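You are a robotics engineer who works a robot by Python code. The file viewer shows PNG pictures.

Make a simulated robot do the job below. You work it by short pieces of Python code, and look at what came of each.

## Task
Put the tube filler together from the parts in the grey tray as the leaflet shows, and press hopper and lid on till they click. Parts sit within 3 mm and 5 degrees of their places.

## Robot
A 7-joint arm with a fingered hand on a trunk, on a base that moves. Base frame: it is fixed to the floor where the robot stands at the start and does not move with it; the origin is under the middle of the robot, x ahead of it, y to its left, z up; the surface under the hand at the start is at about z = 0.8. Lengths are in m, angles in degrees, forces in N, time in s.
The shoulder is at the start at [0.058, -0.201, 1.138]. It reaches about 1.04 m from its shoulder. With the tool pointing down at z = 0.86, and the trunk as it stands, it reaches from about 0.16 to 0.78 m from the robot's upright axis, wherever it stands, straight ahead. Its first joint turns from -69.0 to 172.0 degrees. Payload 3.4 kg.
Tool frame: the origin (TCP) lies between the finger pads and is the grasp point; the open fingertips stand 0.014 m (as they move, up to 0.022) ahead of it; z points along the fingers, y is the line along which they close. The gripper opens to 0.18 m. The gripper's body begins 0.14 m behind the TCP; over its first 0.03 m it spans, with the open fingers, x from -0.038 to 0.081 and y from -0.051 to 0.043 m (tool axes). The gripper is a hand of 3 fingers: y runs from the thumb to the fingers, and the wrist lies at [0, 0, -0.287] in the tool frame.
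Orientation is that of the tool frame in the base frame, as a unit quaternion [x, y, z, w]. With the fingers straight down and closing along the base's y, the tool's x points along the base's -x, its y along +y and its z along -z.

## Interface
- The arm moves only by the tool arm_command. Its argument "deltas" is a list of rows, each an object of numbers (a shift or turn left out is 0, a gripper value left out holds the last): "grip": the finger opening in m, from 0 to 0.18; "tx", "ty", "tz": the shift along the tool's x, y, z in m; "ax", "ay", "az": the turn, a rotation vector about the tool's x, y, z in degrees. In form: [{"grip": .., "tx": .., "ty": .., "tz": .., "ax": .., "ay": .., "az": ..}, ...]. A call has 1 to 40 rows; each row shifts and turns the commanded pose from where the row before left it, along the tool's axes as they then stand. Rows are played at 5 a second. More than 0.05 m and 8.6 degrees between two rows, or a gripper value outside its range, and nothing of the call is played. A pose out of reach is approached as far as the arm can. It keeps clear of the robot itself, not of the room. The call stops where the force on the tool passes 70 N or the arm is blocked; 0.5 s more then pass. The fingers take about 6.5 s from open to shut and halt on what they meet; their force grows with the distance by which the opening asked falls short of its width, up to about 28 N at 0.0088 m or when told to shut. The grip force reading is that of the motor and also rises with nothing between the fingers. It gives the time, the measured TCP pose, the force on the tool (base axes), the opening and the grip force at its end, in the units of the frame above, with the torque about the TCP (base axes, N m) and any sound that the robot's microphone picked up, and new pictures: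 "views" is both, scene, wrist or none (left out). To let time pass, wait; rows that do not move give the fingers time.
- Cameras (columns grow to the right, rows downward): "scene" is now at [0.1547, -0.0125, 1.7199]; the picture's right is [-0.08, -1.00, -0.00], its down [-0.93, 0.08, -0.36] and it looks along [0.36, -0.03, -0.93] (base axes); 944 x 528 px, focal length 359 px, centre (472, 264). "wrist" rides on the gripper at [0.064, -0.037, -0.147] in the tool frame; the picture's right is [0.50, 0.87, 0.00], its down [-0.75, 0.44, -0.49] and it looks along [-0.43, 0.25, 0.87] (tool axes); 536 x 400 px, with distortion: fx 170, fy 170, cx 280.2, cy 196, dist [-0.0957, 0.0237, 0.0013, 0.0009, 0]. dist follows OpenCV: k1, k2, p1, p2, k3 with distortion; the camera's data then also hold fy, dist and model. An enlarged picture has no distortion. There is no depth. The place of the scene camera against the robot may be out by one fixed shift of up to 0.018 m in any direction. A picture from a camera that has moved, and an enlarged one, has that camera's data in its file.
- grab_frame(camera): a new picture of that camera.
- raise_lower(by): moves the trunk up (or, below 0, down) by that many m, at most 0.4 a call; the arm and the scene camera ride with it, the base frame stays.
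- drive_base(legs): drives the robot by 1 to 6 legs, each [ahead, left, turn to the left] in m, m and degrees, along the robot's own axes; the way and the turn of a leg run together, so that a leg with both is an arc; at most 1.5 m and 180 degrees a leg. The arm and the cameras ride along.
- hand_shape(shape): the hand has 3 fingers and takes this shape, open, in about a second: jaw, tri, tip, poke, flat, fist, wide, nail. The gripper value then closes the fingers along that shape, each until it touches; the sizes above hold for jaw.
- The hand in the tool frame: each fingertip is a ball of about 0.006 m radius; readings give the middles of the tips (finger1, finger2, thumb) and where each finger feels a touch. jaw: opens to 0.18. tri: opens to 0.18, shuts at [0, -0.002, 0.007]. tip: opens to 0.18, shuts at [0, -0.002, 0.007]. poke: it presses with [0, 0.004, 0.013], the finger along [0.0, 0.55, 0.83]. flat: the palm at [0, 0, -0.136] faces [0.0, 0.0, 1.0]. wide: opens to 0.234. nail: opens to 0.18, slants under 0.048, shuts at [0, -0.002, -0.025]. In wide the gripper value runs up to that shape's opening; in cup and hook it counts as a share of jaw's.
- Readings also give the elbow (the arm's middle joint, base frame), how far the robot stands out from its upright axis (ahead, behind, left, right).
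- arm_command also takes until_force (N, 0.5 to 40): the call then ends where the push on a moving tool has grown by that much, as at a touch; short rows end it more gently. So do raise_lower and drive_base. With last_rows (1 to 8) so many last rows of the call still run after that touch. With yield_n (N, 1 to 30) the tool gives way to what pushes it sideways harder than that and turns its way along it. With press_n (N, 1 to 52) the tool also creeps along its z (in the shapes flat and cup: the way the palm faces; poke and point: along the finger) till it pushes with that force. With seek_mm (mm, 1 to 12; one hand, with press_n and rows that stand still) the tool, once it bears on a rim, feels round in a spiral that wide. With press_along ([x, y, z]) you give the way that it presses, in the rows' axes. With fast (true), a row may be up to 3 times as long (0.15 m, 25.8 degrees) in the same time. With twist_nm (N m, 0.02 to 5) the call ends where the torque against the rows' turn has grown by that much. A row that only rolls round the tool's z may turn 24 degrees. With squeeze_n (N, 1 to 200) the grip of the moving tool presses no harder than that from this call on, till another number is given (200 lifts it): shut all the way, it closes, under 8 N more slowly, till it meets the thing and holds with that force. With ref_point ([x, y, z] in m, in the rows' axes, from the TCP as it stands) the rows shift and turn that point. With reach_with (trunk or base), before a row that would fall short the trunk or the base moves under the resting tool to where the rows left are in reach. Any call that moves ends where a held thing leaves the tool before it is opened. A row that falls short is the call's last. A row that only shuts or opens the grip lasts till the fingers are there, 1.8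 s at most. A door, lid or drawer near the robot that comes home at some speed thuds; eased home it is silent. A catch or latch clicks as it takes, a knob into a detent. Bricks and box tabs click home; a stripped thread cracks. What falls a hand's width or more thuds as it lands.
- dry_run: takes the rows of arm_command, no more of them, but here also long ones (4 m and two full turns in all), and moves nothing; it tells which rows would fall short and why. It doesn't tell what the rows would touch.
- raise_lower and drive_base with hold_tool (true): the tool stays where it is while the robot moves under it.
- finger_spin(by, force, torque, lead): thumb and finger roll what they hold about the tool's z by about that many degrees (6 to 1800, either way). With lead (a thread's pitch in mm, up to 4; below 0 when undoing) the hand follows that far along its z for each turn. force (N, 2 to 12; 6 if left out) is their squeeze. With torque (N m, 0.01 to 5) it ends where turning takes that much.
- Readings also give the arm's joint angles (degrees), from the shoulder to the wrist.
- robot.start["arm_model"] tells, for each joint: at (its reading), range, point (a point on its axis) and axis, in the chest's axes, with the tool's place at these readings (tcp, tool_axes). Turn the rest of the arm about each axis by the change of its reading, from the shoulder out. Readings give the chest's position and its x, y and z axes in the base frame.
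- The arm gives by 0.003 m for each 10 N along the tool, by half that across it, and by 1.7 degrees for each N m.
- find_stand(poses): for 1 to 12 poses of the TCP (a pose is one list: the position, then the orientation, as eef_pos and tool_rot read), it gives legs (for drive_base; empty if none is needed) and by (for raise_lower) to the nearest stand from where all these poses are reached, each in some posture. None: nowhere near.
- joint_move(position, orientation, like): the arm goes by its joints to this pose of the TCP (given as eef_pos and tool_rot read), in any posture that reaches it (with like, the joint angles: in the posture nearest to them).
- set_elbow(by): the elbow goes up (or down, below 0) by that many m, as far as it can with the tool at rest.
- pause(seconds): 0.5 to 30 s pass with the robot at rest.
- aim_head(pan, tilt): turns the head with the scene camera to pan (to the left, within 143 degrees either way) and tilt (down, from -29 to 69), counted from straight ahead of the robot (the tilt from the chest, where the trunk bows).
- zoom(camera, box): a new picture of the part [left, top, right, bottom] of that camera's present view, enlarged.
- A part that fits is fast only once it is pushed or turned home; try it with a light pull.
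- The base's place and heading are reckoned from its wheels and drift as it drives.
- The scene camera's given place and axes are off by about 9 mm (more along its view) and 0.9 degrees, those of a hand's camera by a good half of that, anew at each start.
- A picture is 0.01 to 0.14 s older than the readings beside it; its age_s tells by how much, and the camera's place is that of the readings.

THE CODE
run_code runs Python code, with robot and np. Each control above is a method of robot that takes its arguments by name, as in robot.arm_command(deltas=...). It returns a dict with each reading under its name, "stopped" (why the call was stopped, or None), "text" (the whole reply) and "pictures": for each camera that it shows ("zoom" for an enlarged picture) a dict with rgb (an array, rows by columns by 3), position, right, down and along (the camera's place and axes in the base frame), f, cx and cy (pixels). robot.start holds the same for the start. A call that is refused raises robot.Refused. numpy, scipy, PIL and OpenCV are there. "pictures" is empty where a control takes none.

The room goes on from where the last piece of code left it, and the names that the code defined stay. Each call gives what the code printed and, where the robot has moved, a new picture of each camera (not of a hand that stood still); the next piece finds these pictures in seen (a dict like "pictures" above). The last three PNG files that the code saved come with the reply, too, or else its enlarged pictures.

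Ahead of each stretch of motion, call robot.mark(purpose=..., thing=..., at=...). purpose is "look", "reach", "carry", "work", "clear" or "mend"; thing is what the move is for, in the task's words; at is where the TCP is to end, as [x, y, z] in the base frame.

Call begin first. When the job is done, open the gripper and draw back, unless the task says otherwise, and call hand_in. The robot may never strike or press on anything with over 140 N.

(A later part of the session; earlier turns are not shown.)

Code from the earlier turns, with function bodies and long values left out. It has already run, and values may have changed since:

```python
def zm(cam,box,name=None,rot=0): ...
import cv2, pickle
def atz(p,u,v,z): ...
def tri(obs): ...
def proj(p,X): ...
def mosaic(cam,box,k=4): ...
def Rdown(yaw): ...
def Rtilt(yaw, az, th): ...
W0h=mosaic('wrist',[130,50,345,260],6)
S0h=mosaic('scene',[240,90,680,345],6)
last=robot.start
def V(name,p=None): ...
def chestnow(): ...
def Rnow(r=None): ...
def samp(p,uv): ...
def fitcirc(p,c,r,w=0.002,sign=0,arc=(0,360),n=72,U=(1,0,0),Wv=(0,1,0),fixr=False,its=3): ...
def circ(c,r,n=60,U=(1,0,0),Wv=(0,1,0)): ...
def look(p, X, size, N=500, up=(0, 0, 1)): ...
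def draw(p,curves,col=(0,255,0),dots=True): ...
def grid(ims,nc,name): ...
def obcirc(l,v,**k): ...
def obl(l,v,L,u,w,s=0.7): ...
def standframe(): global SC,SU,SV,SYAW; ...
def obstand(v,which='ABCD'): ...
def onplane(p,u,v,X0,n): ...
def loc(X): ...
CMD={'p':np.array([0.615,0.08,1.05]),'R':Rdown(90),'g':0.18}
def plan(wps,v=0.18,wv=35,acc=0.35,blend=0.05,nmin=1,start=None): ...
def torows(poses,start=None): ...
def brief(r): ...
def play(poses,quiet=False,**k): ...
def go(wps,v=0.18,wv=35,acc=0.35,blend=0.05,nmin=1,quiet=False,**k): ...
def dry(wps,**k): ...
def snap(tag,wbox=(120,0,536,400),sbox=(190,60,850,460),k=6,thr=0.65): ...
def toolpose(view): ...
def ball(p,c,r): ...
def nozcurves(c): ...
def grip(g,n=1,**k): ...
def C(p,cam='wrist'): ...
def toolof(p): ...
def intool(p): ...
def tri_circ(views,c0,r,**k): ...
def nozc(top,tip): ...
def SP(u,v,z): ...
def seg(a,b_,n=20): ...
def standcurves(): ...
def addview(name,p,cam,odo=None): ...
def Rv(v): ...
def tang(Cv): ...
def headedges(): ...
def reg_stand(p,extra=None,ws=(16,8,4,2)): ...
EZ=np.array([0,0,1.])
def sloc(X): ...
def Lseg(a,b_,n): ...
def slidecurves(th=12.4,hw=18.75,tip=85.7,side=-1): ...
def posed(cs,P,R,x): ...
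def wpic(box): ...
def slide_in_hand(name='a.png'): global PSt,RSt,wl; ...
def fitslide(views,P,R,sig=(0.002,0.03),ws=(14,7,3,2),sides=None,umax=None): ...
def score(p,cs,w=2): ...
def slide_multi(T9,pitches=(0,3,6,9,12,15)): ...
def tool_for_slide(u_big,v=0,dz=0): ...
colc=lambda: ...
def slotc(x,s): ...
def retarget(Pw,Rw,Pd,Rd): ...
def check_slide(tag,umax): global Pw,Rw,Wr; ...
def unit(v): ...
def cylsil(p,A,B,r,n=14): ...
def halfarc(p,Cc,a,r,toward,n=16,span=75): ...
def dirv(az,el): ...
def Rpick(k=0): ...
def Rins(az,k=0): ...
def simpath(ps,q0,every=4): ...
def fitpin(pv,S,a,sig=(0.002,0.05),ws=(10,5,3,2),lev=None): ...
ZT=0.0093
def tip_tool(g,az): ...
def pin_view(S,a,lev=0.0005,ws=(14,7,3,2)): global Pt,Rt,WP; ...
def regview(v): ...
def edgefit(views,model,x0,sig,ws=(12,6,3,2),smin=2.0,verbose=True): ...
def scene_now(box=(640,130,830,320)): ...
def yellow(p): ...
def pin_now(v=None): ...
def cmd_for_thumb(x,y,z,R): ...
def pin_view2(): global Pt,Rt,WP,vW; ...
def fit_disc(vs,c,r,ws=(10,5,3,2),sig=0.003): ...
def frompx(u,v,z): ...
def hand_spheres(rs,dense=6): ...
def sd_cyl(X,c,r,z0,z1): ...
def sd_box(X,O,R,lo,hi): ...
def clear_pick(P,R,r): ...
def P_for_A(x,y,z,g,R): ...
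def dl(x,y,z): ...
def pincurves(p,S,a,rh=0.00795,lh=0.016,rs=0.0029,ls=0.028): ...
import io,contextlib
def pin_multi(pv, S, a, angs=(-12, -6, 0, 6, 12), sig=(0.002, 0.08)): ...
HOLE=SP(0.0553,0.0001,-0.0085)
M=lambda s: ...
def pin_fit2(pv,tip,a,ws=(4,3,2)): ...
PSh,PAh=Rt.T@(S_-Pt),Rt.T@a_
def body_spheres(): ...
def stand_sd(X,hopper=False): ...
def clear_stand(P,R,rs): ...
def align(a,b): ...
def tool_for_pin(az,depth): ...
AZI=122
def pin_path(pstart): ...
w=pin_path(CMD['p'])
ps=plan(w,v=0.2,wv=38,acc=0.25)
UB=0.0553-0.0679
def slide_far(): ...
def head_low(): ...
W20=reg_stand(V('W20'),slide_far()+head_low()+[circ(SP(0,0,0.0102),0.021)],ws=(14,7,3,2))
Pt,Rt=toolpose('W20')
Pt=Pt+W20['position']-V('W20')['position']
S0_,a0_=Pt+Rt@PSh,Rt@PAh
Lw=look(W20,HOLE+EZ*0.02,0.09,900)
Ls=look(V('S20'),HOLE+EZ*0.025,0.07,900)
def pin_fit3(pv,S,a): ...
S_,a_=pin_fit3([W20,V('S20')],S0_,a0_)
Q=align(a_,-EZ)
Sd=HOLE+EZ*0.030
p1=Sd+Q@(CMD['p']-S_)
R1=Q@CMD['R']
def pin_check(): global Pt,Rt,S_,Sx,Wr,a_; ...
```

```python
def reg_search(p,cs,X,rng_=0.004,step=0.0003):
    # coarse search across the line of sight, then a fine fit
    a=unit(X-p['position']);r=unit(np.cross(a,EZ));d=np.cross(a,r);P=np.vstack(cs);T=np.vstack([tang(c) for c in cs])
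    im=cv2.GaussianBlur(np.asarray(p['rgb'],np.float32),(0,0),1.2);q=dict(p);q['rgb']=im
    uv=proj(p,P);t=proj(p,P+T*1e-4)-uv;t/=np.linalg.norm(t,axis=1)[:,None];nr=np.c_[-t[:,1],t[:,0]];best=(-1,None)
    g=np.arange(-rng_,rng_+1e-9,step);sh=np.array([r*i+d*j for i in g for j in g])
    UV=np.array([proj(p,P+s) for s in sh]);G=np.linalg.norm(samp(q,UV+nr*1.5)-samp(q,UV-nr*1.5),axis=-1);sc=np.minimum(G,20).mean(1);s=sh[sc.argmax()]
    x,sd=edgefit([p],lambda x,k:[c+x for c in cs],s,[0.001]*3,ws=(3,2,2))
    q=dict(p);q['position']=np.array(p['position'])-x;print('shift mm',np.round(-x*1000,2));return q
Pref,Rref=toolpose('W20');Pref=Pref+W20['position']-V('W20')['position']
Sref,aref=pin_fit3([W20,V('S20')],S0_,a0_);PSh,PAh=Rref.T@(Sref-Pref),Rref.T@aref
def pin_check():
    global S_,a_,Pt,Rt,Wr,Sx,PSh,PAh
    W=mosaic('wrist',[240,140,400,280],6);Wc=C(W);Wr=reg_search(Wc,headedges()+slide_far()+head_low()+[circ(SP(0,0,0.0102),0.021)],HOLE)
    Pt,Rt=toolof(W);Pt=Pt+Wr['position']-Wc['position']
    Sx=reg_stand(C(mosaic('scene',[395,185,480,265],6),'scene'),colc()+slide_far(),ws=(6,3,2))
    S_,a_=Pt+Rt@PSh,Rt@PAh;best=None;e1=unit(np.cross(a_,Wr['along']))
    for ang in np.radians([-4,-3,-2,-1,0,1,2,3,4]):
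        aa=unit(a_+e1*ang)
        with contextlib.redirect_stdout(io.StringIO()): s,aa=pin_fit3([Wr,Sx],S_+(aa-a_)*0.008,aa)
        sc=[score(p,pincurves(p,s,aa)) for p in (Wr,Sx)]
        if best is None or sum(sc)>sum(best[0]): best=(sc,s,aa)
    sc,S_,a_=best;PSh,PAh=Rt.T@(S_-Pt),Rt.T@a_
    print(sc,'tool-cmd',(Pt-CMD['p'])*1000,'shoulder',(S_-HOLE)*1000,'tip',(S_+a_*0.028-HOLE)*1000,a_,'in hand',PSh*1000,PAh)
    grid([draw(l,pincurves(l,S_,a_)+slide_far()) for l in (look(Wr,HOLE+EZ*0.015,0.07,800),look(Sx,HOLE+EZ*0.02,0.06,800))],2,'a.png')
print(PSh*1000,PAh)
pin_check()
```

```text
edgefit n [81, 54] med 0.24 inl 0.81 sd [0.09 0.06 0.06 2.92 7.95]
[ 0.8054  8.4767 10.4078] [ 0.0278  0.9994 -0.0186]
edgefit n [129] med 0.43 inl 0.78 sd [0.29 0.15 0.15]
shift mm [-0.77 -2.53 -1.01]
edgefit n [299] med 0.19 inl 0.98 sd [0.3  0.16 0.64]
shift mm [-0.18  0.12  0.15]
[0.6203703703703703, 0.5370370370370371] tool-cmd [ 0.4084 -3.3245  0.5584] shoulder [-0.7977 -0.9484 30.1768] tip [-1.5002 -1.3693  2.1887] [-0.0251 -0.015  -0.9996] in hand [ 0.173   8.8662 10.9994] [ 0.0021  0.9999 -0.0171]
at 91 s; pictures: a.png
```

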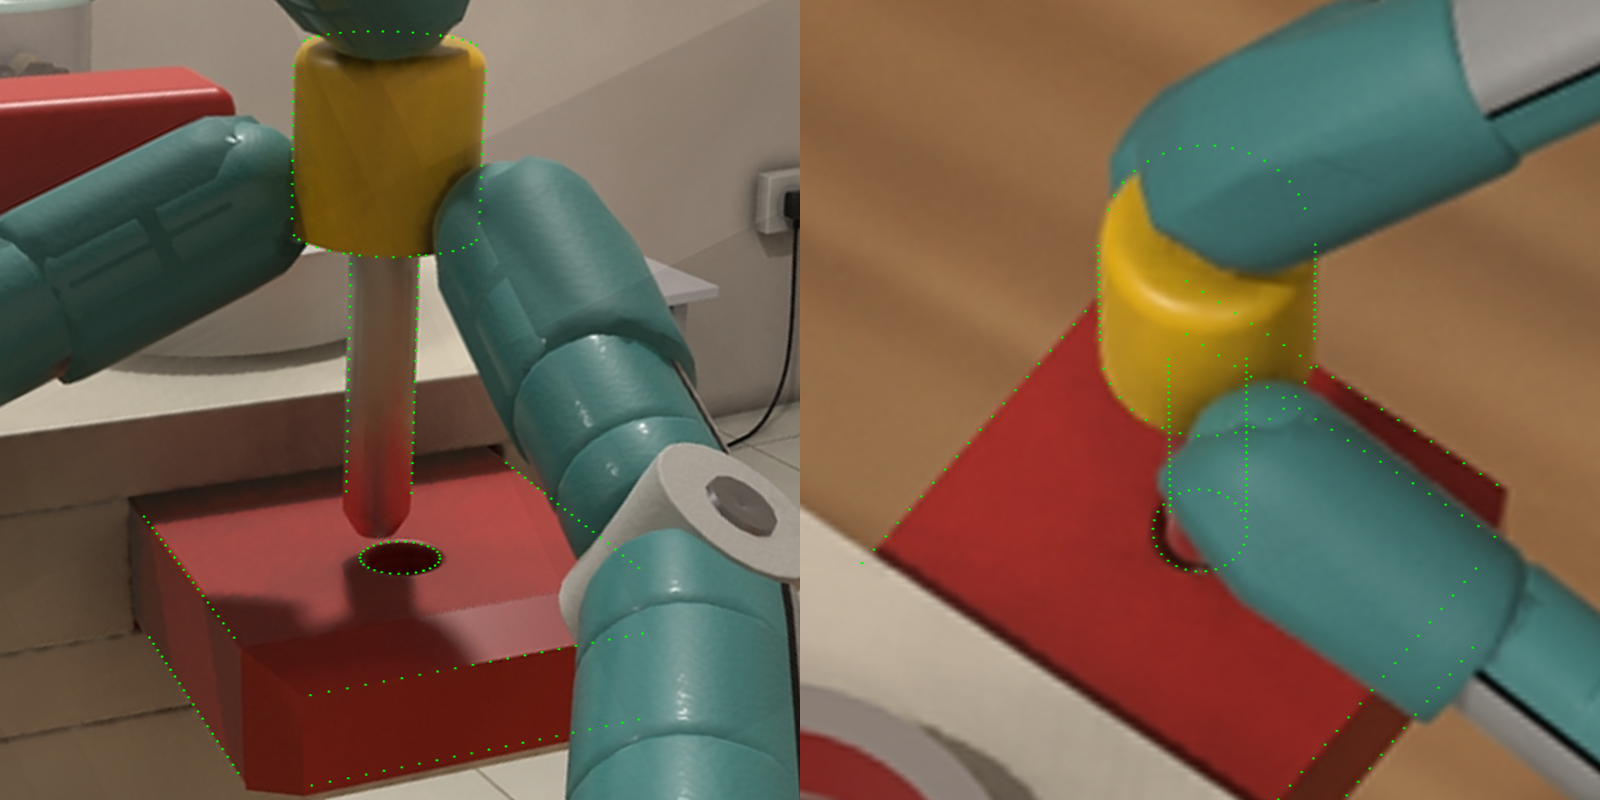

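```python
Q=align(a_,-EZ);Sd=HOLE+EZ*0.0295+[0.0001,0.0002,0]
p1=Sd+Q@(CMD['p']-S_);R1=Q@CMD['R'];g=CMD['g']
ps=[(p1-EZ*z,R1,g) for z in (0,0.0005,0.002,0.004,0.0065,0.0095,0.0125,0.0145)]
r=play(ps,until_force=2.5)
pin_check();print(clear_stand(Pt,Rt,0.0135),clear_stand(Pt,Rt,0.018))
```

```text
time: 92.6
eef_pos: [0.5431, 0.3838, 0.9728]
tool_rot: [-0.674, -0.192, 0.197, 0.686]
ft_force: [0.5, 0.4, 0.1]
wrist_torque: [0.0, 0.02, 0.0]
finger_gap: 0.0158
finger_force: 3.4
shape: jaw
fingertips: [[0.0118, 0.0073, 0.0075], [-0.012, 0.0075, 0.0069], [0.0005, -0.0119, 0.0064]]
touch: [[0.0072, 0.0077, 0.0075], [-0.0079, 0.0077, 0.0079], [-0.0001, -0.0071, 0.0061]]
joint angles: [83.4, 43.3, -102.5, 78.1, 4.2, 69.4, -115.5]
elbow: [0.4497, -0.1182, 1.0569]
joints allow a turn about the tool's z of: [310.0, -80.0]
stopped None | cmd [0.5418 0.3846 0.9703] err mm [ 1.3 -0.8  2.5] deg [-0.05  0.09 -0.09] chest [0.028, 0.207, 1.1397]
edgefit n [178] med 0.41 inl 0.74 sd [0.23 0.11 0.08]
shift mm [-1.94 -0.54 -0.7 ]
edgefit n [291] med 0.17 inl 0.92 sd [0.3  0.17 0.66]
shift mm [-0.29  0.    0.38]
[0.42592592592592593, 0.5] tool-cmd [ 0.1333 -2.9449  0.9466] shoulder [ 0.6945  0.4022 15.4079] tip [  1.0234   1.0308 -12.5831] [ 0.0117  0.0224 -0.9997] in hand [ 0.7942  8.8814 10.3839] [ 0.0242  0.9997 -0.0049]
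{'head': 4.9, 'collar': 18.4, 'column': 25.8, 'bridge': 24.0, 'slide': 4.4, 'handle': 85.6, 'plate': 120.7, 'nozzle': 51.2, 'table': 101.4} {'head': 1.9, 'collar': 16.3, 'column': 23.1, 'bridge': 20.5, 'slide': 3.4, 'handle': 82.8, 'plate': 119.2, 'nozzle': 48.6, 'table': 101.4}
at 93 s; pictures: scene, wrist, a.png
```

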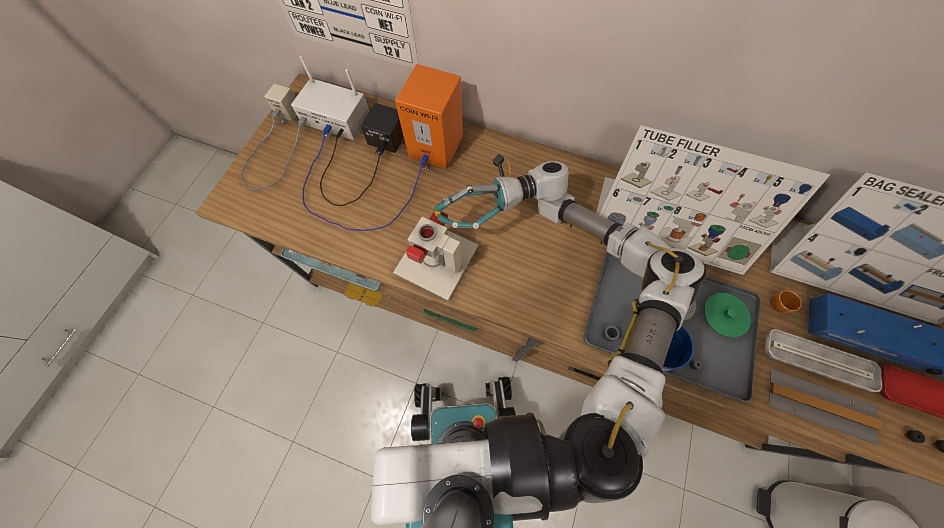

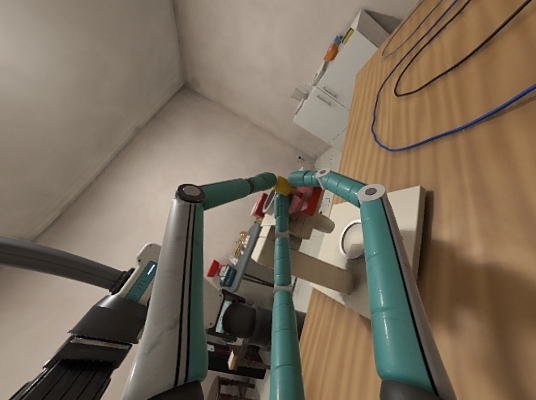

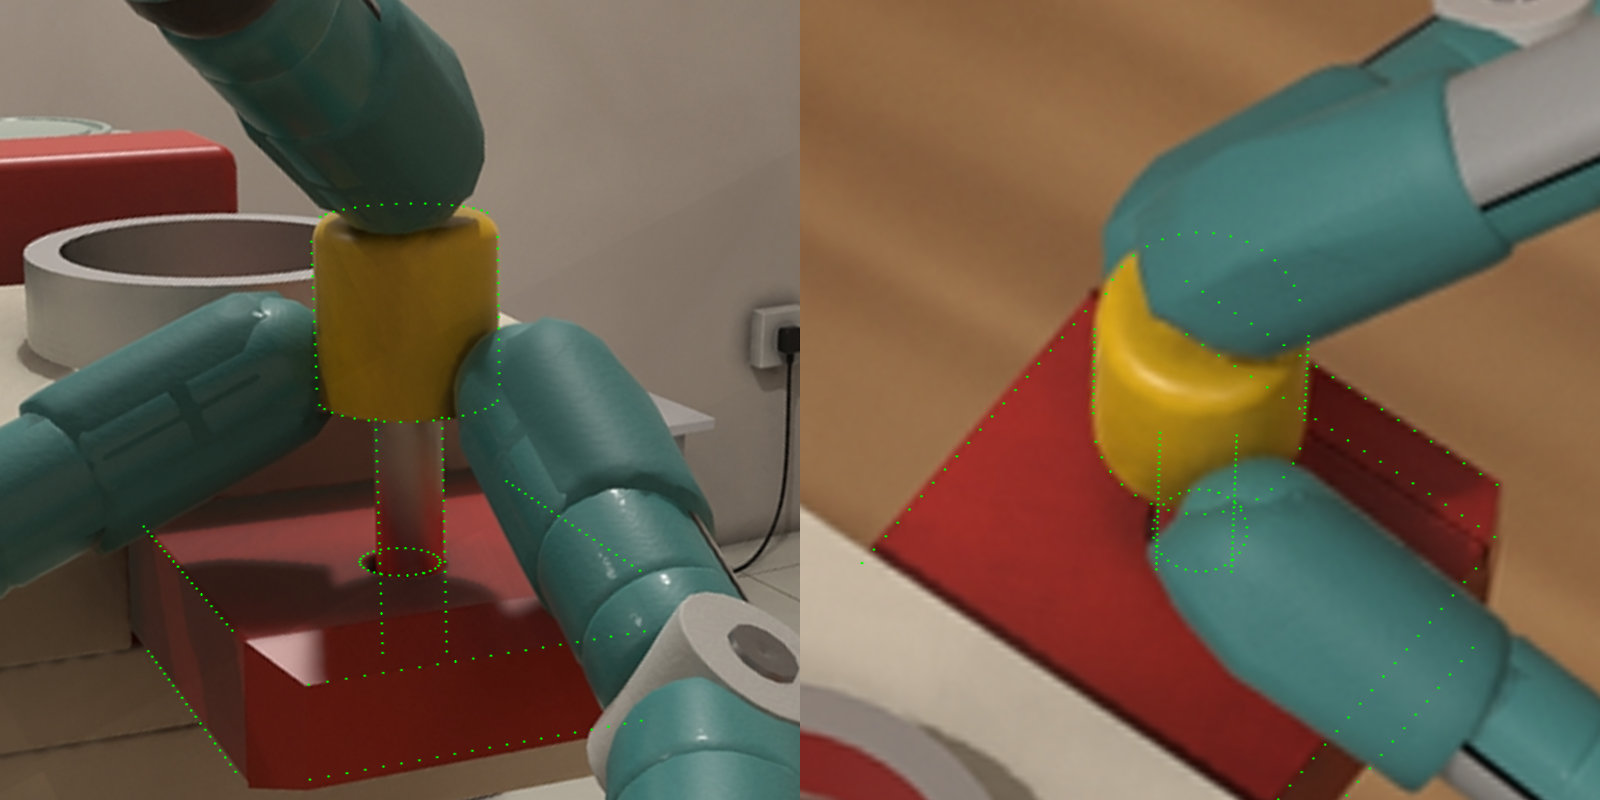

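```python
robot.mark(purpose='clear',thing='pin',at=[float(a) for a in CMD['p']])
r=grip(0.023)
W=mosaic('wrist',[240,140,440,300],6);Wr=reg_search(C(W),headedges()+slide_far()+head_low(),HOLE);Sx=reg_stand(C(mosaic('scene',[395,185,480,265],6),'scene'),colc(),ws=(6,3,2));W22=Wr
grid([draw(l,pincurves(l,HOLE,-EZ)) for l in (look(Wr,HOLE+EZ*0.0,0.09,800),look(Sx,HOLE+EZ*0.01,0.06,800))],2,'a.png')
vs=[V('W0',W0h),V('S0',S0h),V('S13'),V('W2'),V('W8'),V('W1')]
hc=np.array([0.372,-0.19,0.88])
LH=[look(p,hc-[0,0,0.03],0.17,620) for p in vs]
grid([l['rgb'] for l in LH],3,'b.png')
```

```text
time: 94.0
eef_pos: [0.5428, 0.3839, 0.9728]
tool_rot: [-0.674, -0.192, 0.197, 0.686]
ft_force: [0.0, -0.9, 0.3]
mean force: [0.03, -0.19, -0.18]
wrist_torque: [0.02, -0.02, -0.02]
finger_gap: 0.0217
finger_force: 0.0
shape: jaw
fingertips: [[0.0152, 0.0095, 0.009], [-0.0147, 0.0087, 0.0084], [0.0004, -0.0182, 0.0068]]
joint angles: [83.3, 43.3, -102.5, 78.1, 4.2, 69.4, -115.5]
elbow: [0.4497, -0.1182, 1.0569]
joints allow a turn about the tool's z of: [310.0, -80.0]
stopped None | cmd [0.5418 0.3846 0.9703] err mm [ 1.  -0.7  2.5] deg [-0.05  0.09 -0.09] chest [0.028, 0.207, 1.1397]
edgefit n [149] med 0.69 inl 0.56 sd [0.2  0.12 0.09]
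shift mm [-3.42 -0.06 -0.85]
edgefit n [239] med 0.02 inl 0.99 sd [0.31 0.18 0.68]
shift mm [-0.3  -0.07  0.39]
at 94 s; pictures: scene, wrist, a.png, b.png
```

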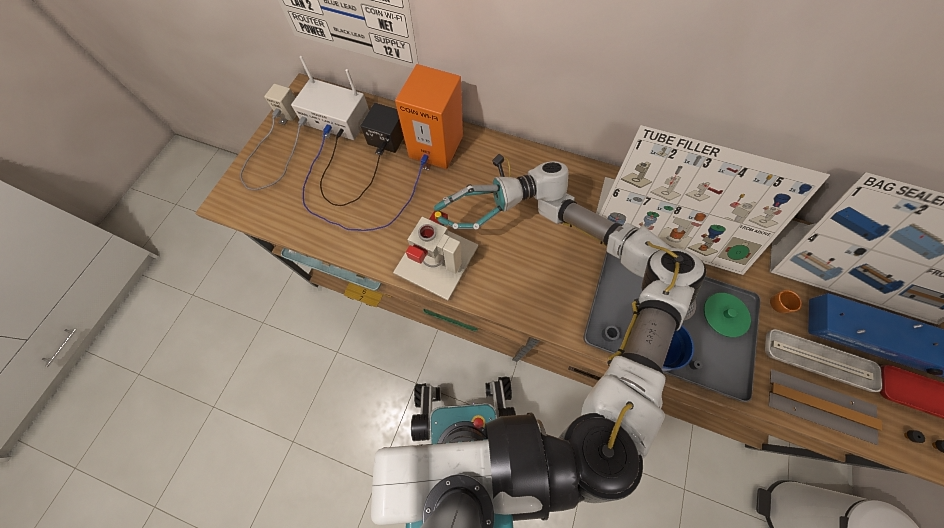

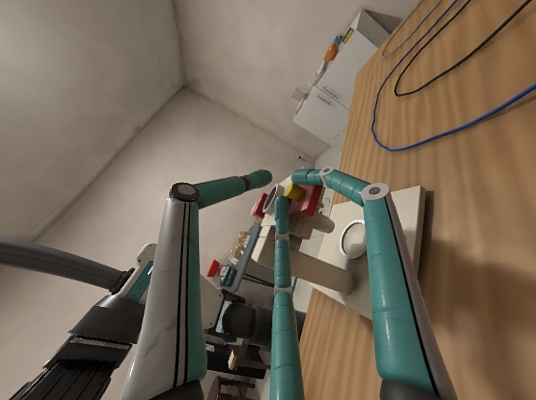

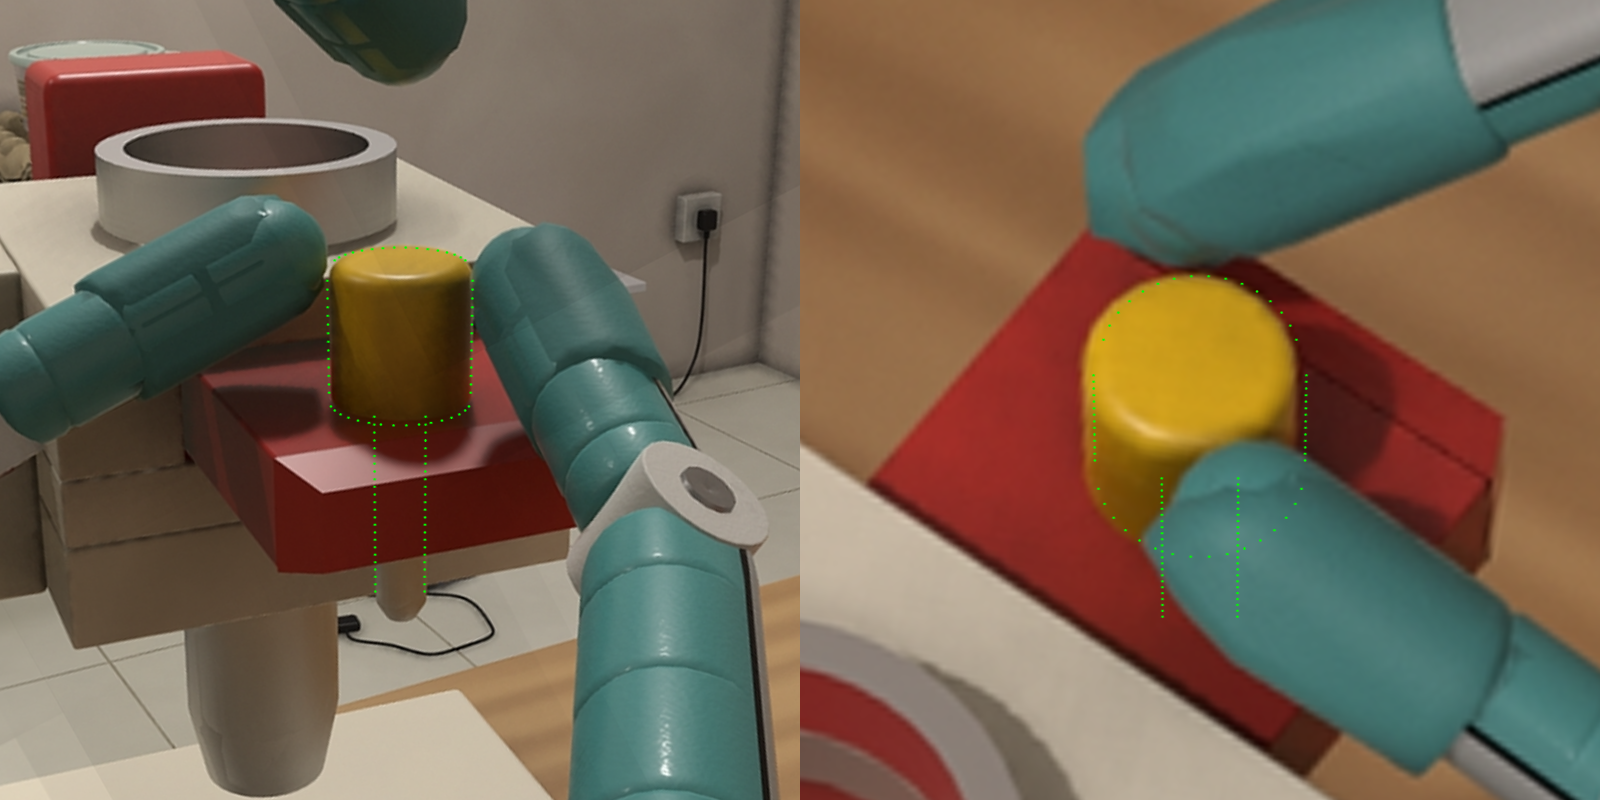

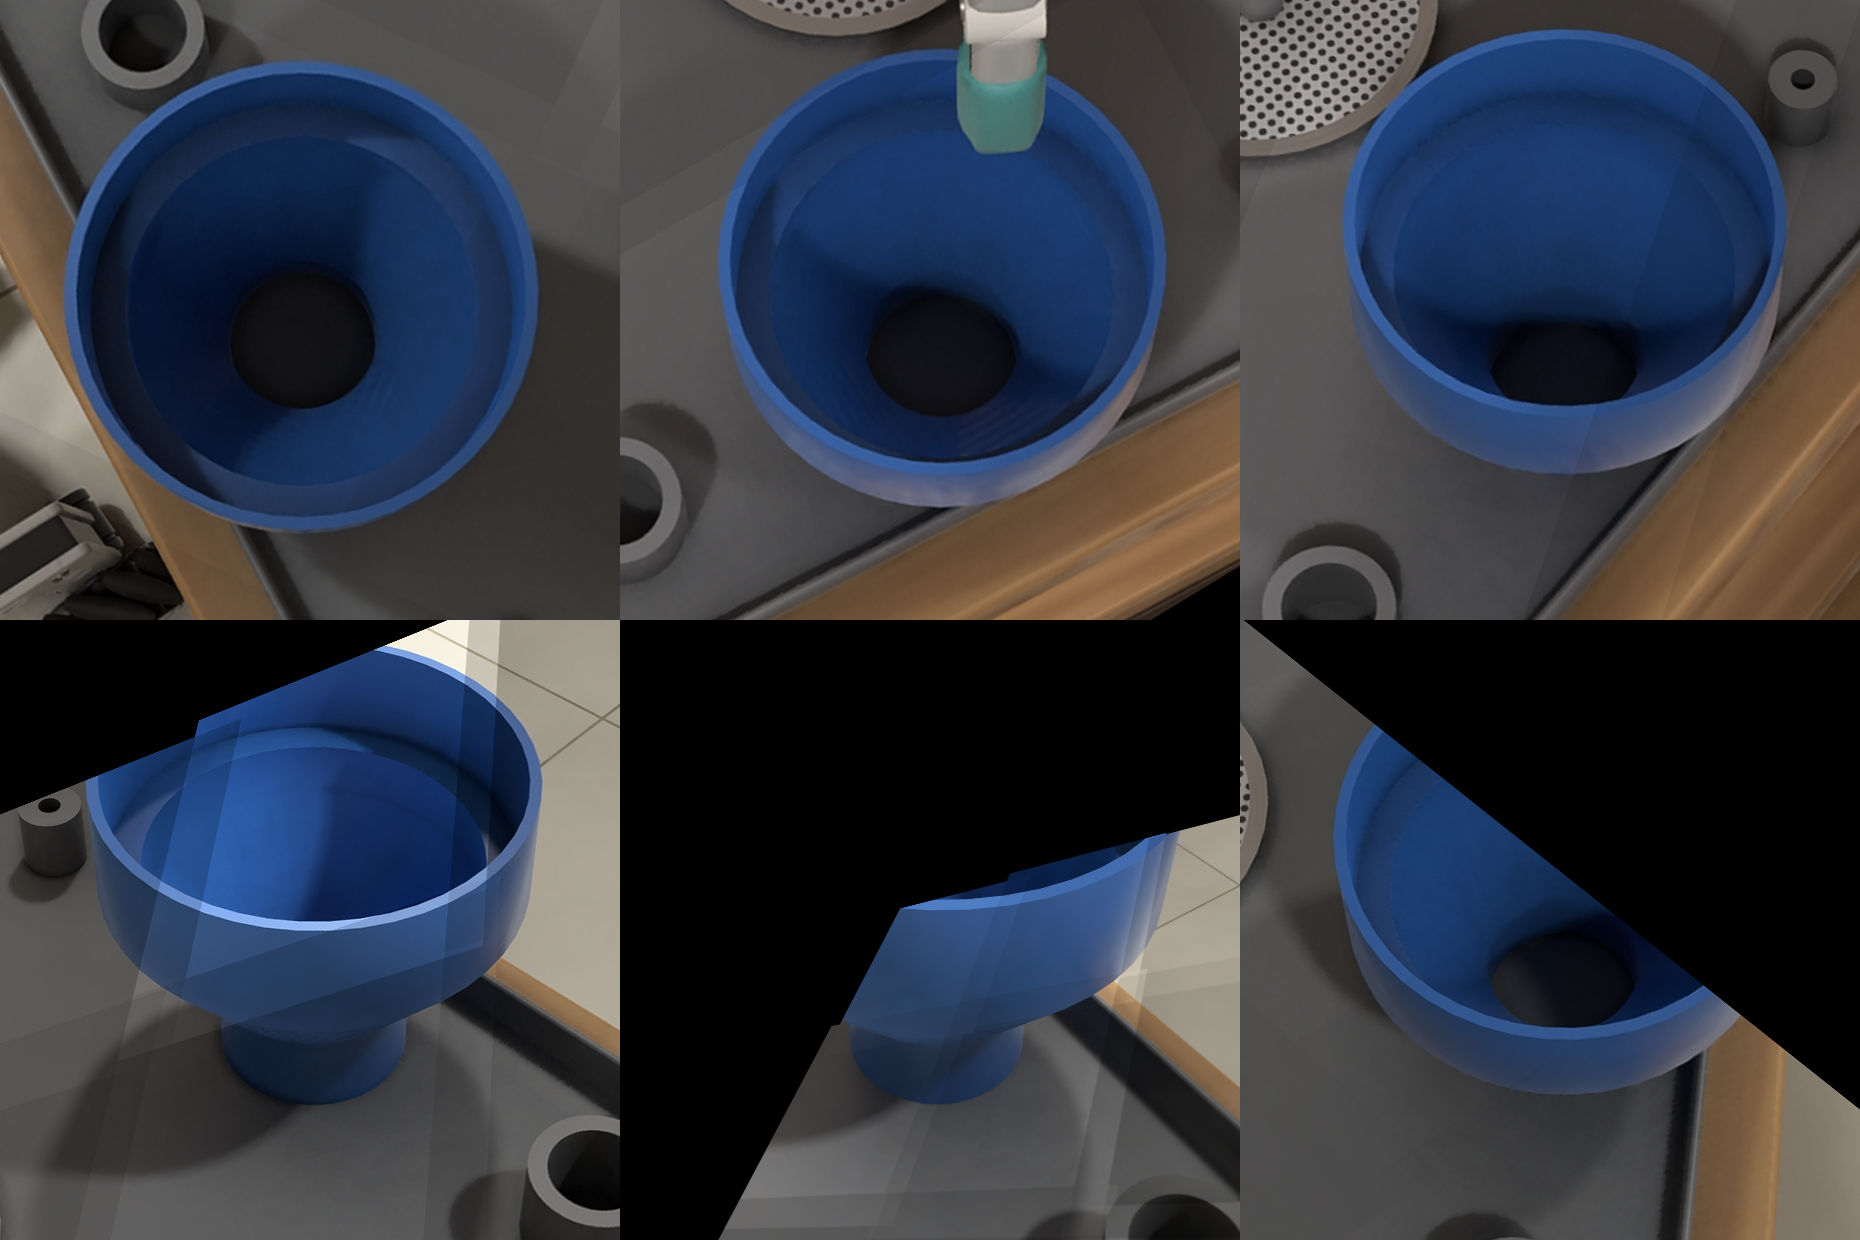

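```python
c,e=tri([(LH[0],302,295),(LH[1],323,262),(LH[2],325,224)]);print(c,e)
x,sd=edgefit(vs[:4],lambda x,k:[circ(x[:3],x[3],120)],list(c)+[0.058],[0.003]*4,ws=(12,6,3,2))
x,sd=edgefit(vs[:4],lambda x,k:[circ(x[:3],x[3],120),circ(x[:3],x[4],120)],list(x[:3])+[0.0585,0.0555],[0.001]*5,ws=(3,2));HOP=x;print(HOP)
def onvert(L,u,v,c):
    n=np.array(c)-L['position'];n[2]=0;n=unit(n);return onplane(L,u,v,np.array(c),n)
def nearz(L,u,v,c,r):
    n=np.array(c[:3])-L['position'];n[2]=0;n=unit(n);return onplane(L,u,v,np.array(c[:3])-n*r,n)[2]
print('cyl bottom',nearz(LH[2],325,473,HOP,0.0585),nearz(LH[5],325,474,HOP,0.0585))
print('ledge z',nearz(LH[3],313,108,HOP,-0.0555),'ledge r',np.hypot(*(atz(LH[3],313,127,0.875)-HOP[:3])[:2]))
print('foot r',[np.hypot(*(atz(LH[k],*uv,0.803)-HOP[:3])[:2]) for k,uv in ((3,(314,485)),(4,(318,484)),(3,(223,425)),(3,(405,425)))])
print('bore',fitcirc(vs[0],[HOP[0],HOP[1],0.803],0.0215,w=0.003))
Wc=C(mosaic('wrist',[270,170,450,320],6));W23=dict(Wc);W23['position']=Wc['position']+(W22['position']-C(W)['position'])
L1=look(W23,SP(0,0,-0.115),0.13,900);L2=look(V('S2'),SP(0,0,-0.14),0.09,900)
cupc=np.array([0.565,-0.52,0.82]);vc=[V('W13'),V('W0',W0h),V('S10')];LC=[look(p,cupc,0.1,600) for p in vc]
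grid([L1['rgb'],L2['rgb']],2,'a.png');grid([l['rgb'] for l in LC],3,'b.png')
```

```text
[ 0.3683 -0.1917  0.8987] [0.0001, 0.0002, 0.0002]
edgefit n [82, 80, 80, 54] med 0.49 inl 0.74 sd [0.07 0.06 0.1  0.04]
edgefit n [229, 224, 240, 165] med 0.16 inl 0.99 sd [0.02 0.02 0.03 0.02 0.02]
[ 0.3683 -0.1914  0.903   0.0579  0.0549]
cyl bottom 0.8708038283152442 0.8706730151810611
ledge z 0.8734308671286743 ledge r 0.04481654107150037
foot r [np.float64(0.026785204670058457), np.float64(0.026579155566102804), np.float64(0.02681982606285018), np.float64(0.027031662702270785)]
bore (array([ 0.369 , -0.1903,  0.803 ]), np.float64(0.0210741286252712), np.float64(0.00018020414835510402))
at 94 s; pictures: a.png, b.png
```

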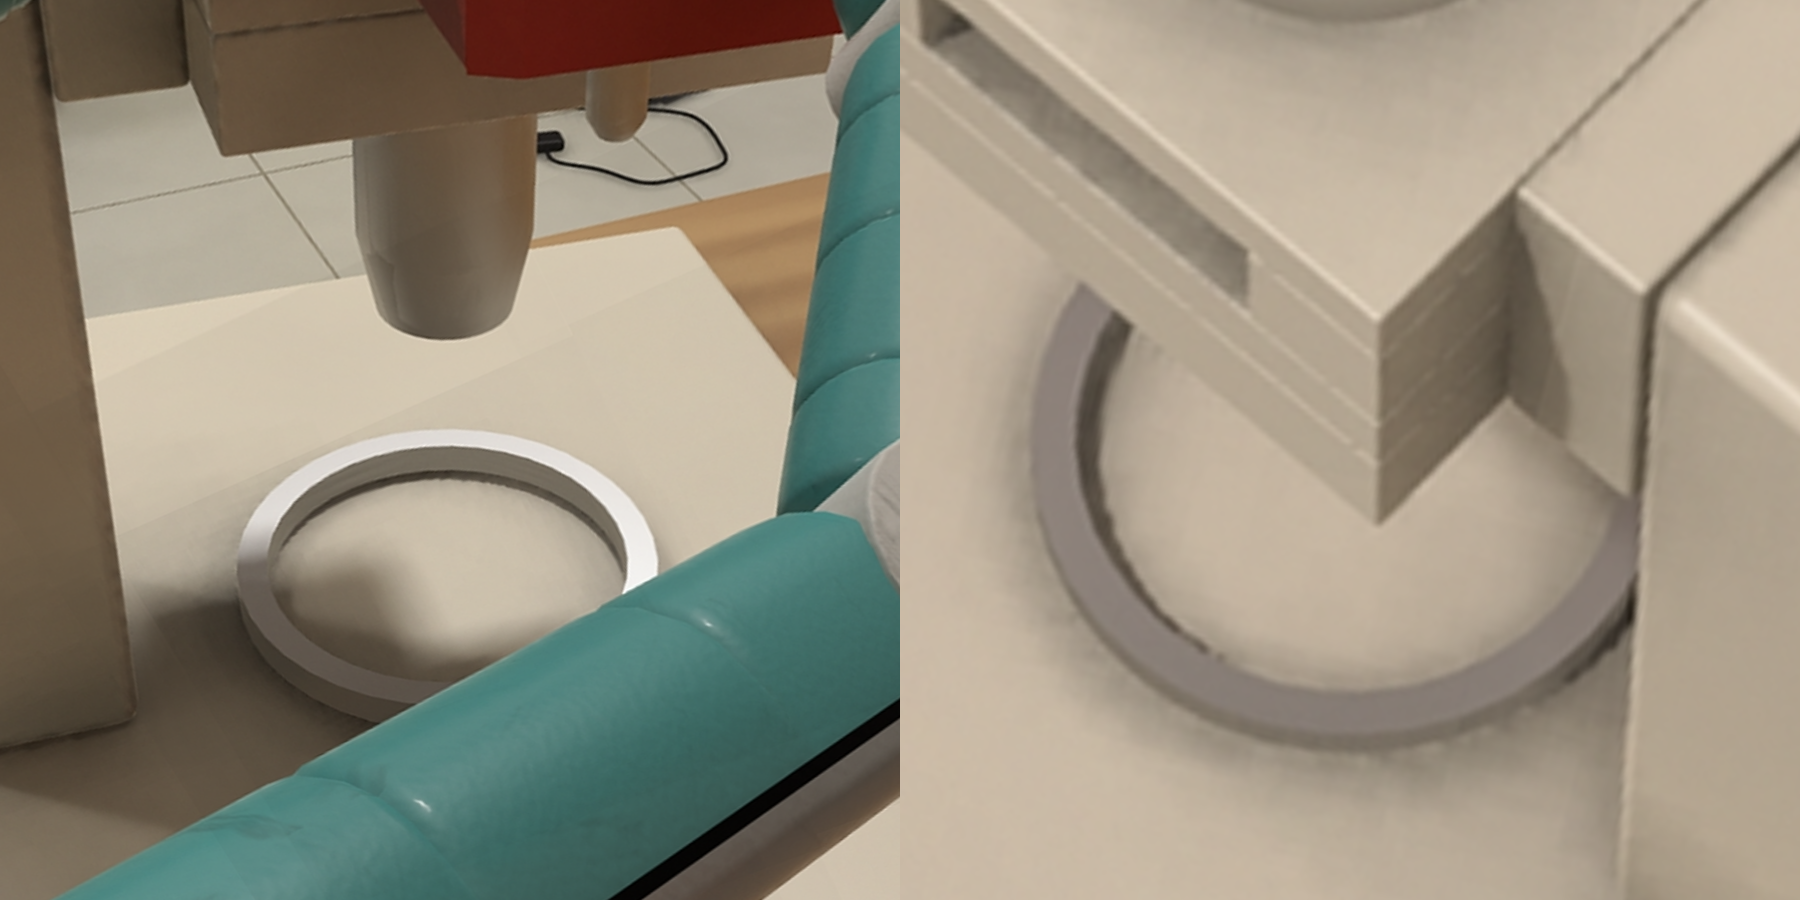

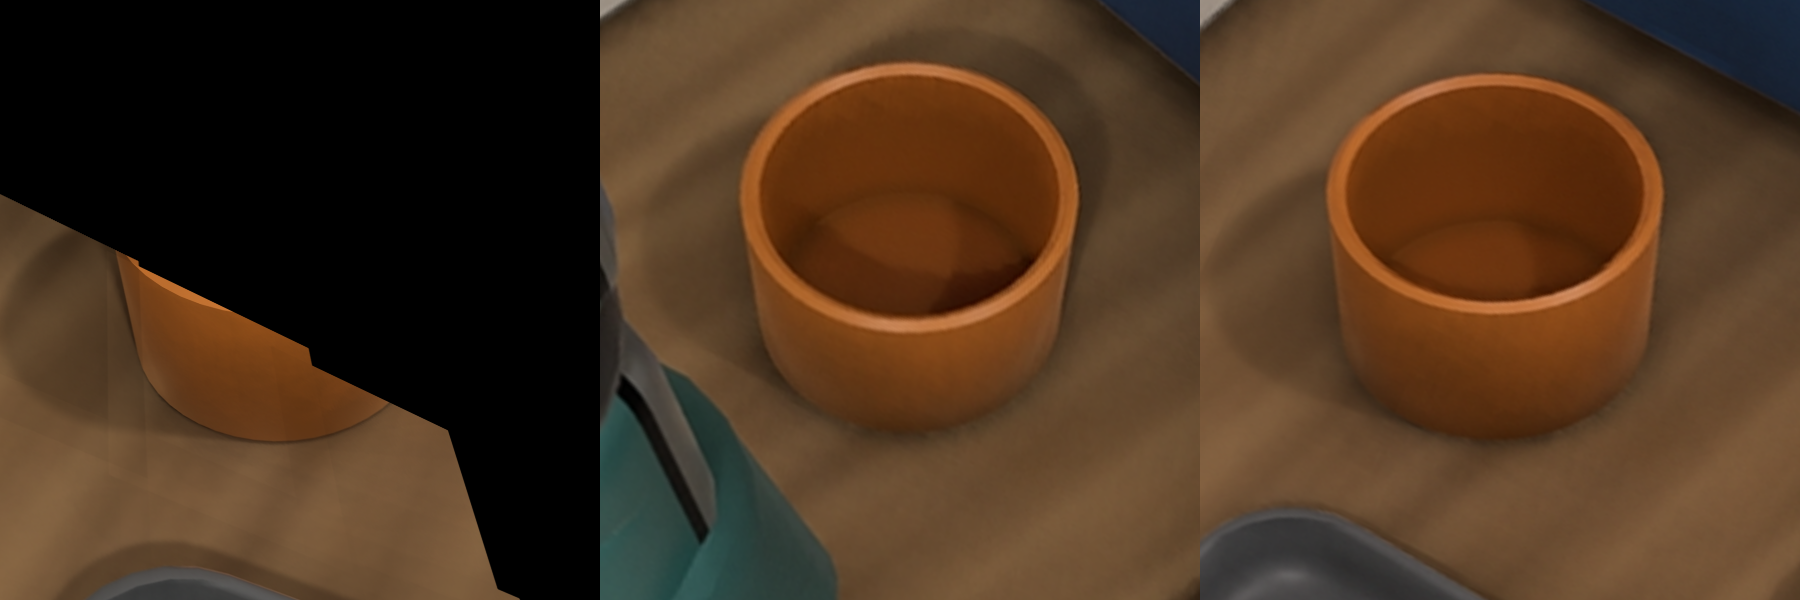

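```python
vr=[W23,V('S2')]
x,sd=edgefit(vr,lambda x,k:[circ(x[:3],x[3],120),circ(x[:3],x[4],120)],list(SP(0,0,-0.1395))+[0.032,0.0275],[0.001]*5,ws=(8,4,3,2));RING=x;print('ring',loc(x[:3]),x[3:])
print('ring foot z',nearz(L1,447,471,RING,-RING[4])-SC[2],'nozzle tip z',nearz(L1,445,339,SC,0.009)-SC[2],'column corner',loc(atz(L1,135,718,SC[2]-0.1437)))
c,e=tri([(LC[1],310,196),(LC[2],296,193)]);print(c,e)
c=atz(LC[1],310,196,0.834);print(c,atz(LC[2],296,193,0.834))
def cupcurves(p,c,x): return [circ(c,x[0],80),circ(c,x[1],80),halfarc(p,np.r_[c[:2],0.7997],EZ,x[2],True,30)]
x,sd=edgefit(vc,lambda x,k:cupcurves(vc[k],x[:3],x[3:]),list(c)+[0.0277,0.025,0.026],[0.002]*3+[0.001]*3,ws=(6,4,3,2));CUP=x;print('cup',x)
grid([draw(l,cupcurves(l,x[:3],x[3:])) for l in LC],3,'b.png')
p0=CMD['p'];R0=CMD['R'];cp,cR=chestnow()
YH=125
Gh=np.array([HOP[0],HOP[1],0.886+ZT])
w=[(p0+EZ*0.014-R0[:,2]*0.004,),(p0+EZ*0.05+[0,-0.06,0],Rtilt(AZI+80,AZI-5,78),0.04),([0.50,0.12,1.04],Rtilt(175,100,42),0.09),([0.42,-0.09,1.0],Rtilt(140,90,10),0.135),(Gh+EZ*0.07,Rdown(YH),0.145),(Gh+EZ*0.035,)]
dry(w+[(Gh,),(Gh+EZ*0.1,),([0.45,0.1,1.1],),(SC+EZ*0.13,),(SC+EZ*0.09,)],v=0.22);q=simpath(plan(w,v=0.22),last['joint angles'],4)
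```

```text
edgefit n [117, 141] med 0.6 inl 0.68 sd [0.09 0.07 0.1  0.06 0.07]
ring [  -0.     0.  -139.4] [0.0323 0.0265]
ring foot z -0.13961877212244267 nozzle tip z -0.08955134202967052 column corner [  11.6  -50.5 -143.7]
[ 0.5715 -0.5299  0.8334] [0.0001, 0.0001]
[ 0.5711 -0.5295  0.834 ] [ 0.5713 -0.5294  0.834 ]
edgefit n [34, 185, 185] med 0.21 inl 0.96 sd [0.05 0.1  0.13 0.04 0.05 0.09]
cup [ 0.5719 -0.5304  0.833   0.0278  0.025   0.0257]
21 would fall short: row 19, 20, 21 (row 19: joint 2 at its end (1 is at the shoulder); short by 0.058 m and 0.0 degrees; another posture of the arm reaches the last pose; with reach_with the robot looks for a place from which the rows are in reach)
fingertips at the last pose, as now bent (base frame): [[0.484, 0.385, 1.039], [0.466, 0.41, 1.039], [0.497, 0.413, 1.04]]
0 [  83.   43. -102.   77.    4.   71. -116.] 0.0 0.0 elbow [ 0.45 -0.12  1.06] wrist [0.7  0.14 0.97]
4 [ 101.   61. -108.   94.  -11.   61.  -91.] 0.0 0.0 elbow [ 0.4  -0.22  1.14] wrist [0.65 0.04 1.11]
8 [ 121.   79. -111.  105.  -40.   69.  -55.] 0.0 0.0 elbow [ 0.31 -0.3   1.17] wrist [ 0.56 -0.05  1.22]
12 [ 130.   92. -104.  113.  -61.   90.  -27.] 0.0 0.0 elbow [ 0.24 -0.34  1.14] wrist [ 0.48 -0.11  1.27]
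16 [132. 102. -97. 118. -75. 111. -10.] 0.0 0.0 elbow [ 0.18 -0.35  1.11] wrist [ 0.42 -0.14  1.28]
20 [118. 117. -88. 123. -87. 112. -11.] 0.0 0.0 elbow [ 0.08 -0.36  1.09] wrist [ 0.37 -0.19  1.22]
21 [118. 117. -89. 123. -87. 111. -11.] 0.0 0.0 elbow [ 0.08 -0.36  1.09] wrist [ 0.37 -0.19  1.22]
at 94 s; pictures: scene, wrist, b.png
```

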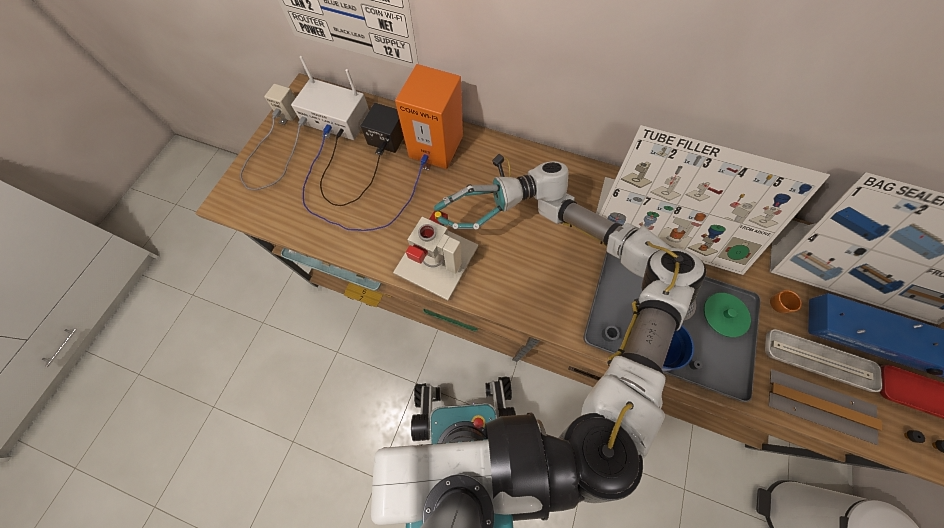

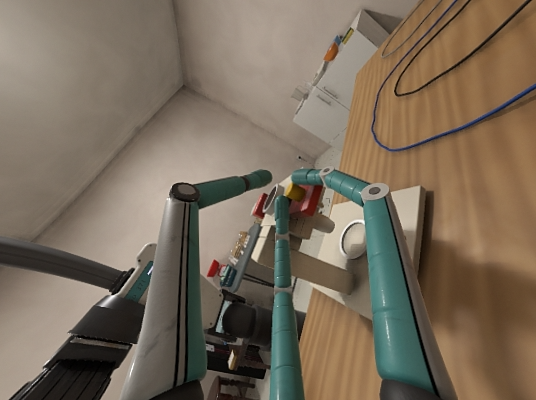

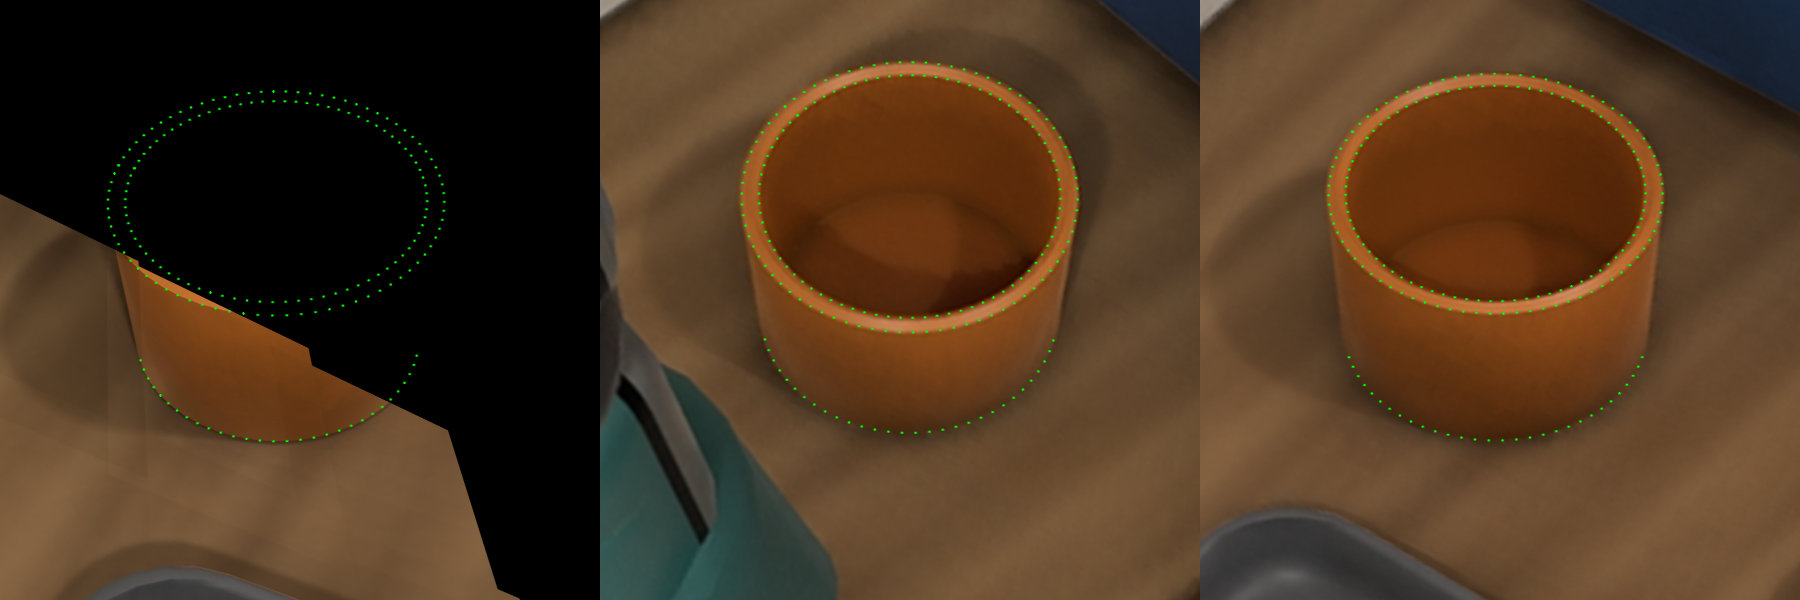

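```python
YH=117
w=[(p0+EZ*0.014-R0[:,2]*0.004,),(p0+EZ*0.05+[0,-0.06,0],Rtilt(AZI+80,AZI-5,78),0.04),([0.50,0.12,1.02],Rtilt(170,100,42),0.085),([0.42,-0.09,0.98],Rtilt(132,90,10),0.125),(Gh+EZ*0.06,Rdown(YH),0.14),(Gh+EZ*0.035,)]
back=[(Gh,),(Gh+EZ*0.045,),([0.53,0.0,0.96],),([0.52,0.25,1.085],),(SC+EZ*0.13,),(SC+EZ*0.09,)]
ps1=plan(w,v=0.2);st=dict(p=ps1[-1][0],R=ps1[-1][1],g=ps1[-1][2]);ps2=plan(back,v=0.25,start=st)
ps=ps1[::-1][::2][::-1]+ps2;print(len(ps1),len(ps));print(robot.dry_run(deltas=torows(ps))['text'])
print([min(clear_stand(p+[0,-0.003,0.001],R,g/2+0.0064).values()) for p,R,g in ps1[:8]])
def pinclear(p,R,g):
    Cs,Rr,ID=hand_spheres(g/2+0.0064);return round(float((sd_cyl(p+Cs@R.T,HOLE,0.008,HOLE[2],HOLE[2]+0.016)-Rr).min()*1000),1)
print([pinclear(p+[0,-0.003,0.001],R,g) for p,R,g in [(p0,R0,0.023)]+ps1[:5]])
```

```text
23 32
every row is in reach
fingertips at the last pose, as now bent (base frame): [[0.482, 0.385, 1.039], [0.468, 0.412, 1.039], [0.499, 0.411, 1.04]]
[5.3, 16.0, 33.5, 49.6, 59.3, 77.9, 103.5, 126.9]
[1.4, 2.9, 11.5, 28.0, 52.4, 78.9]
at 94 s; pictures: scene, wrist
```

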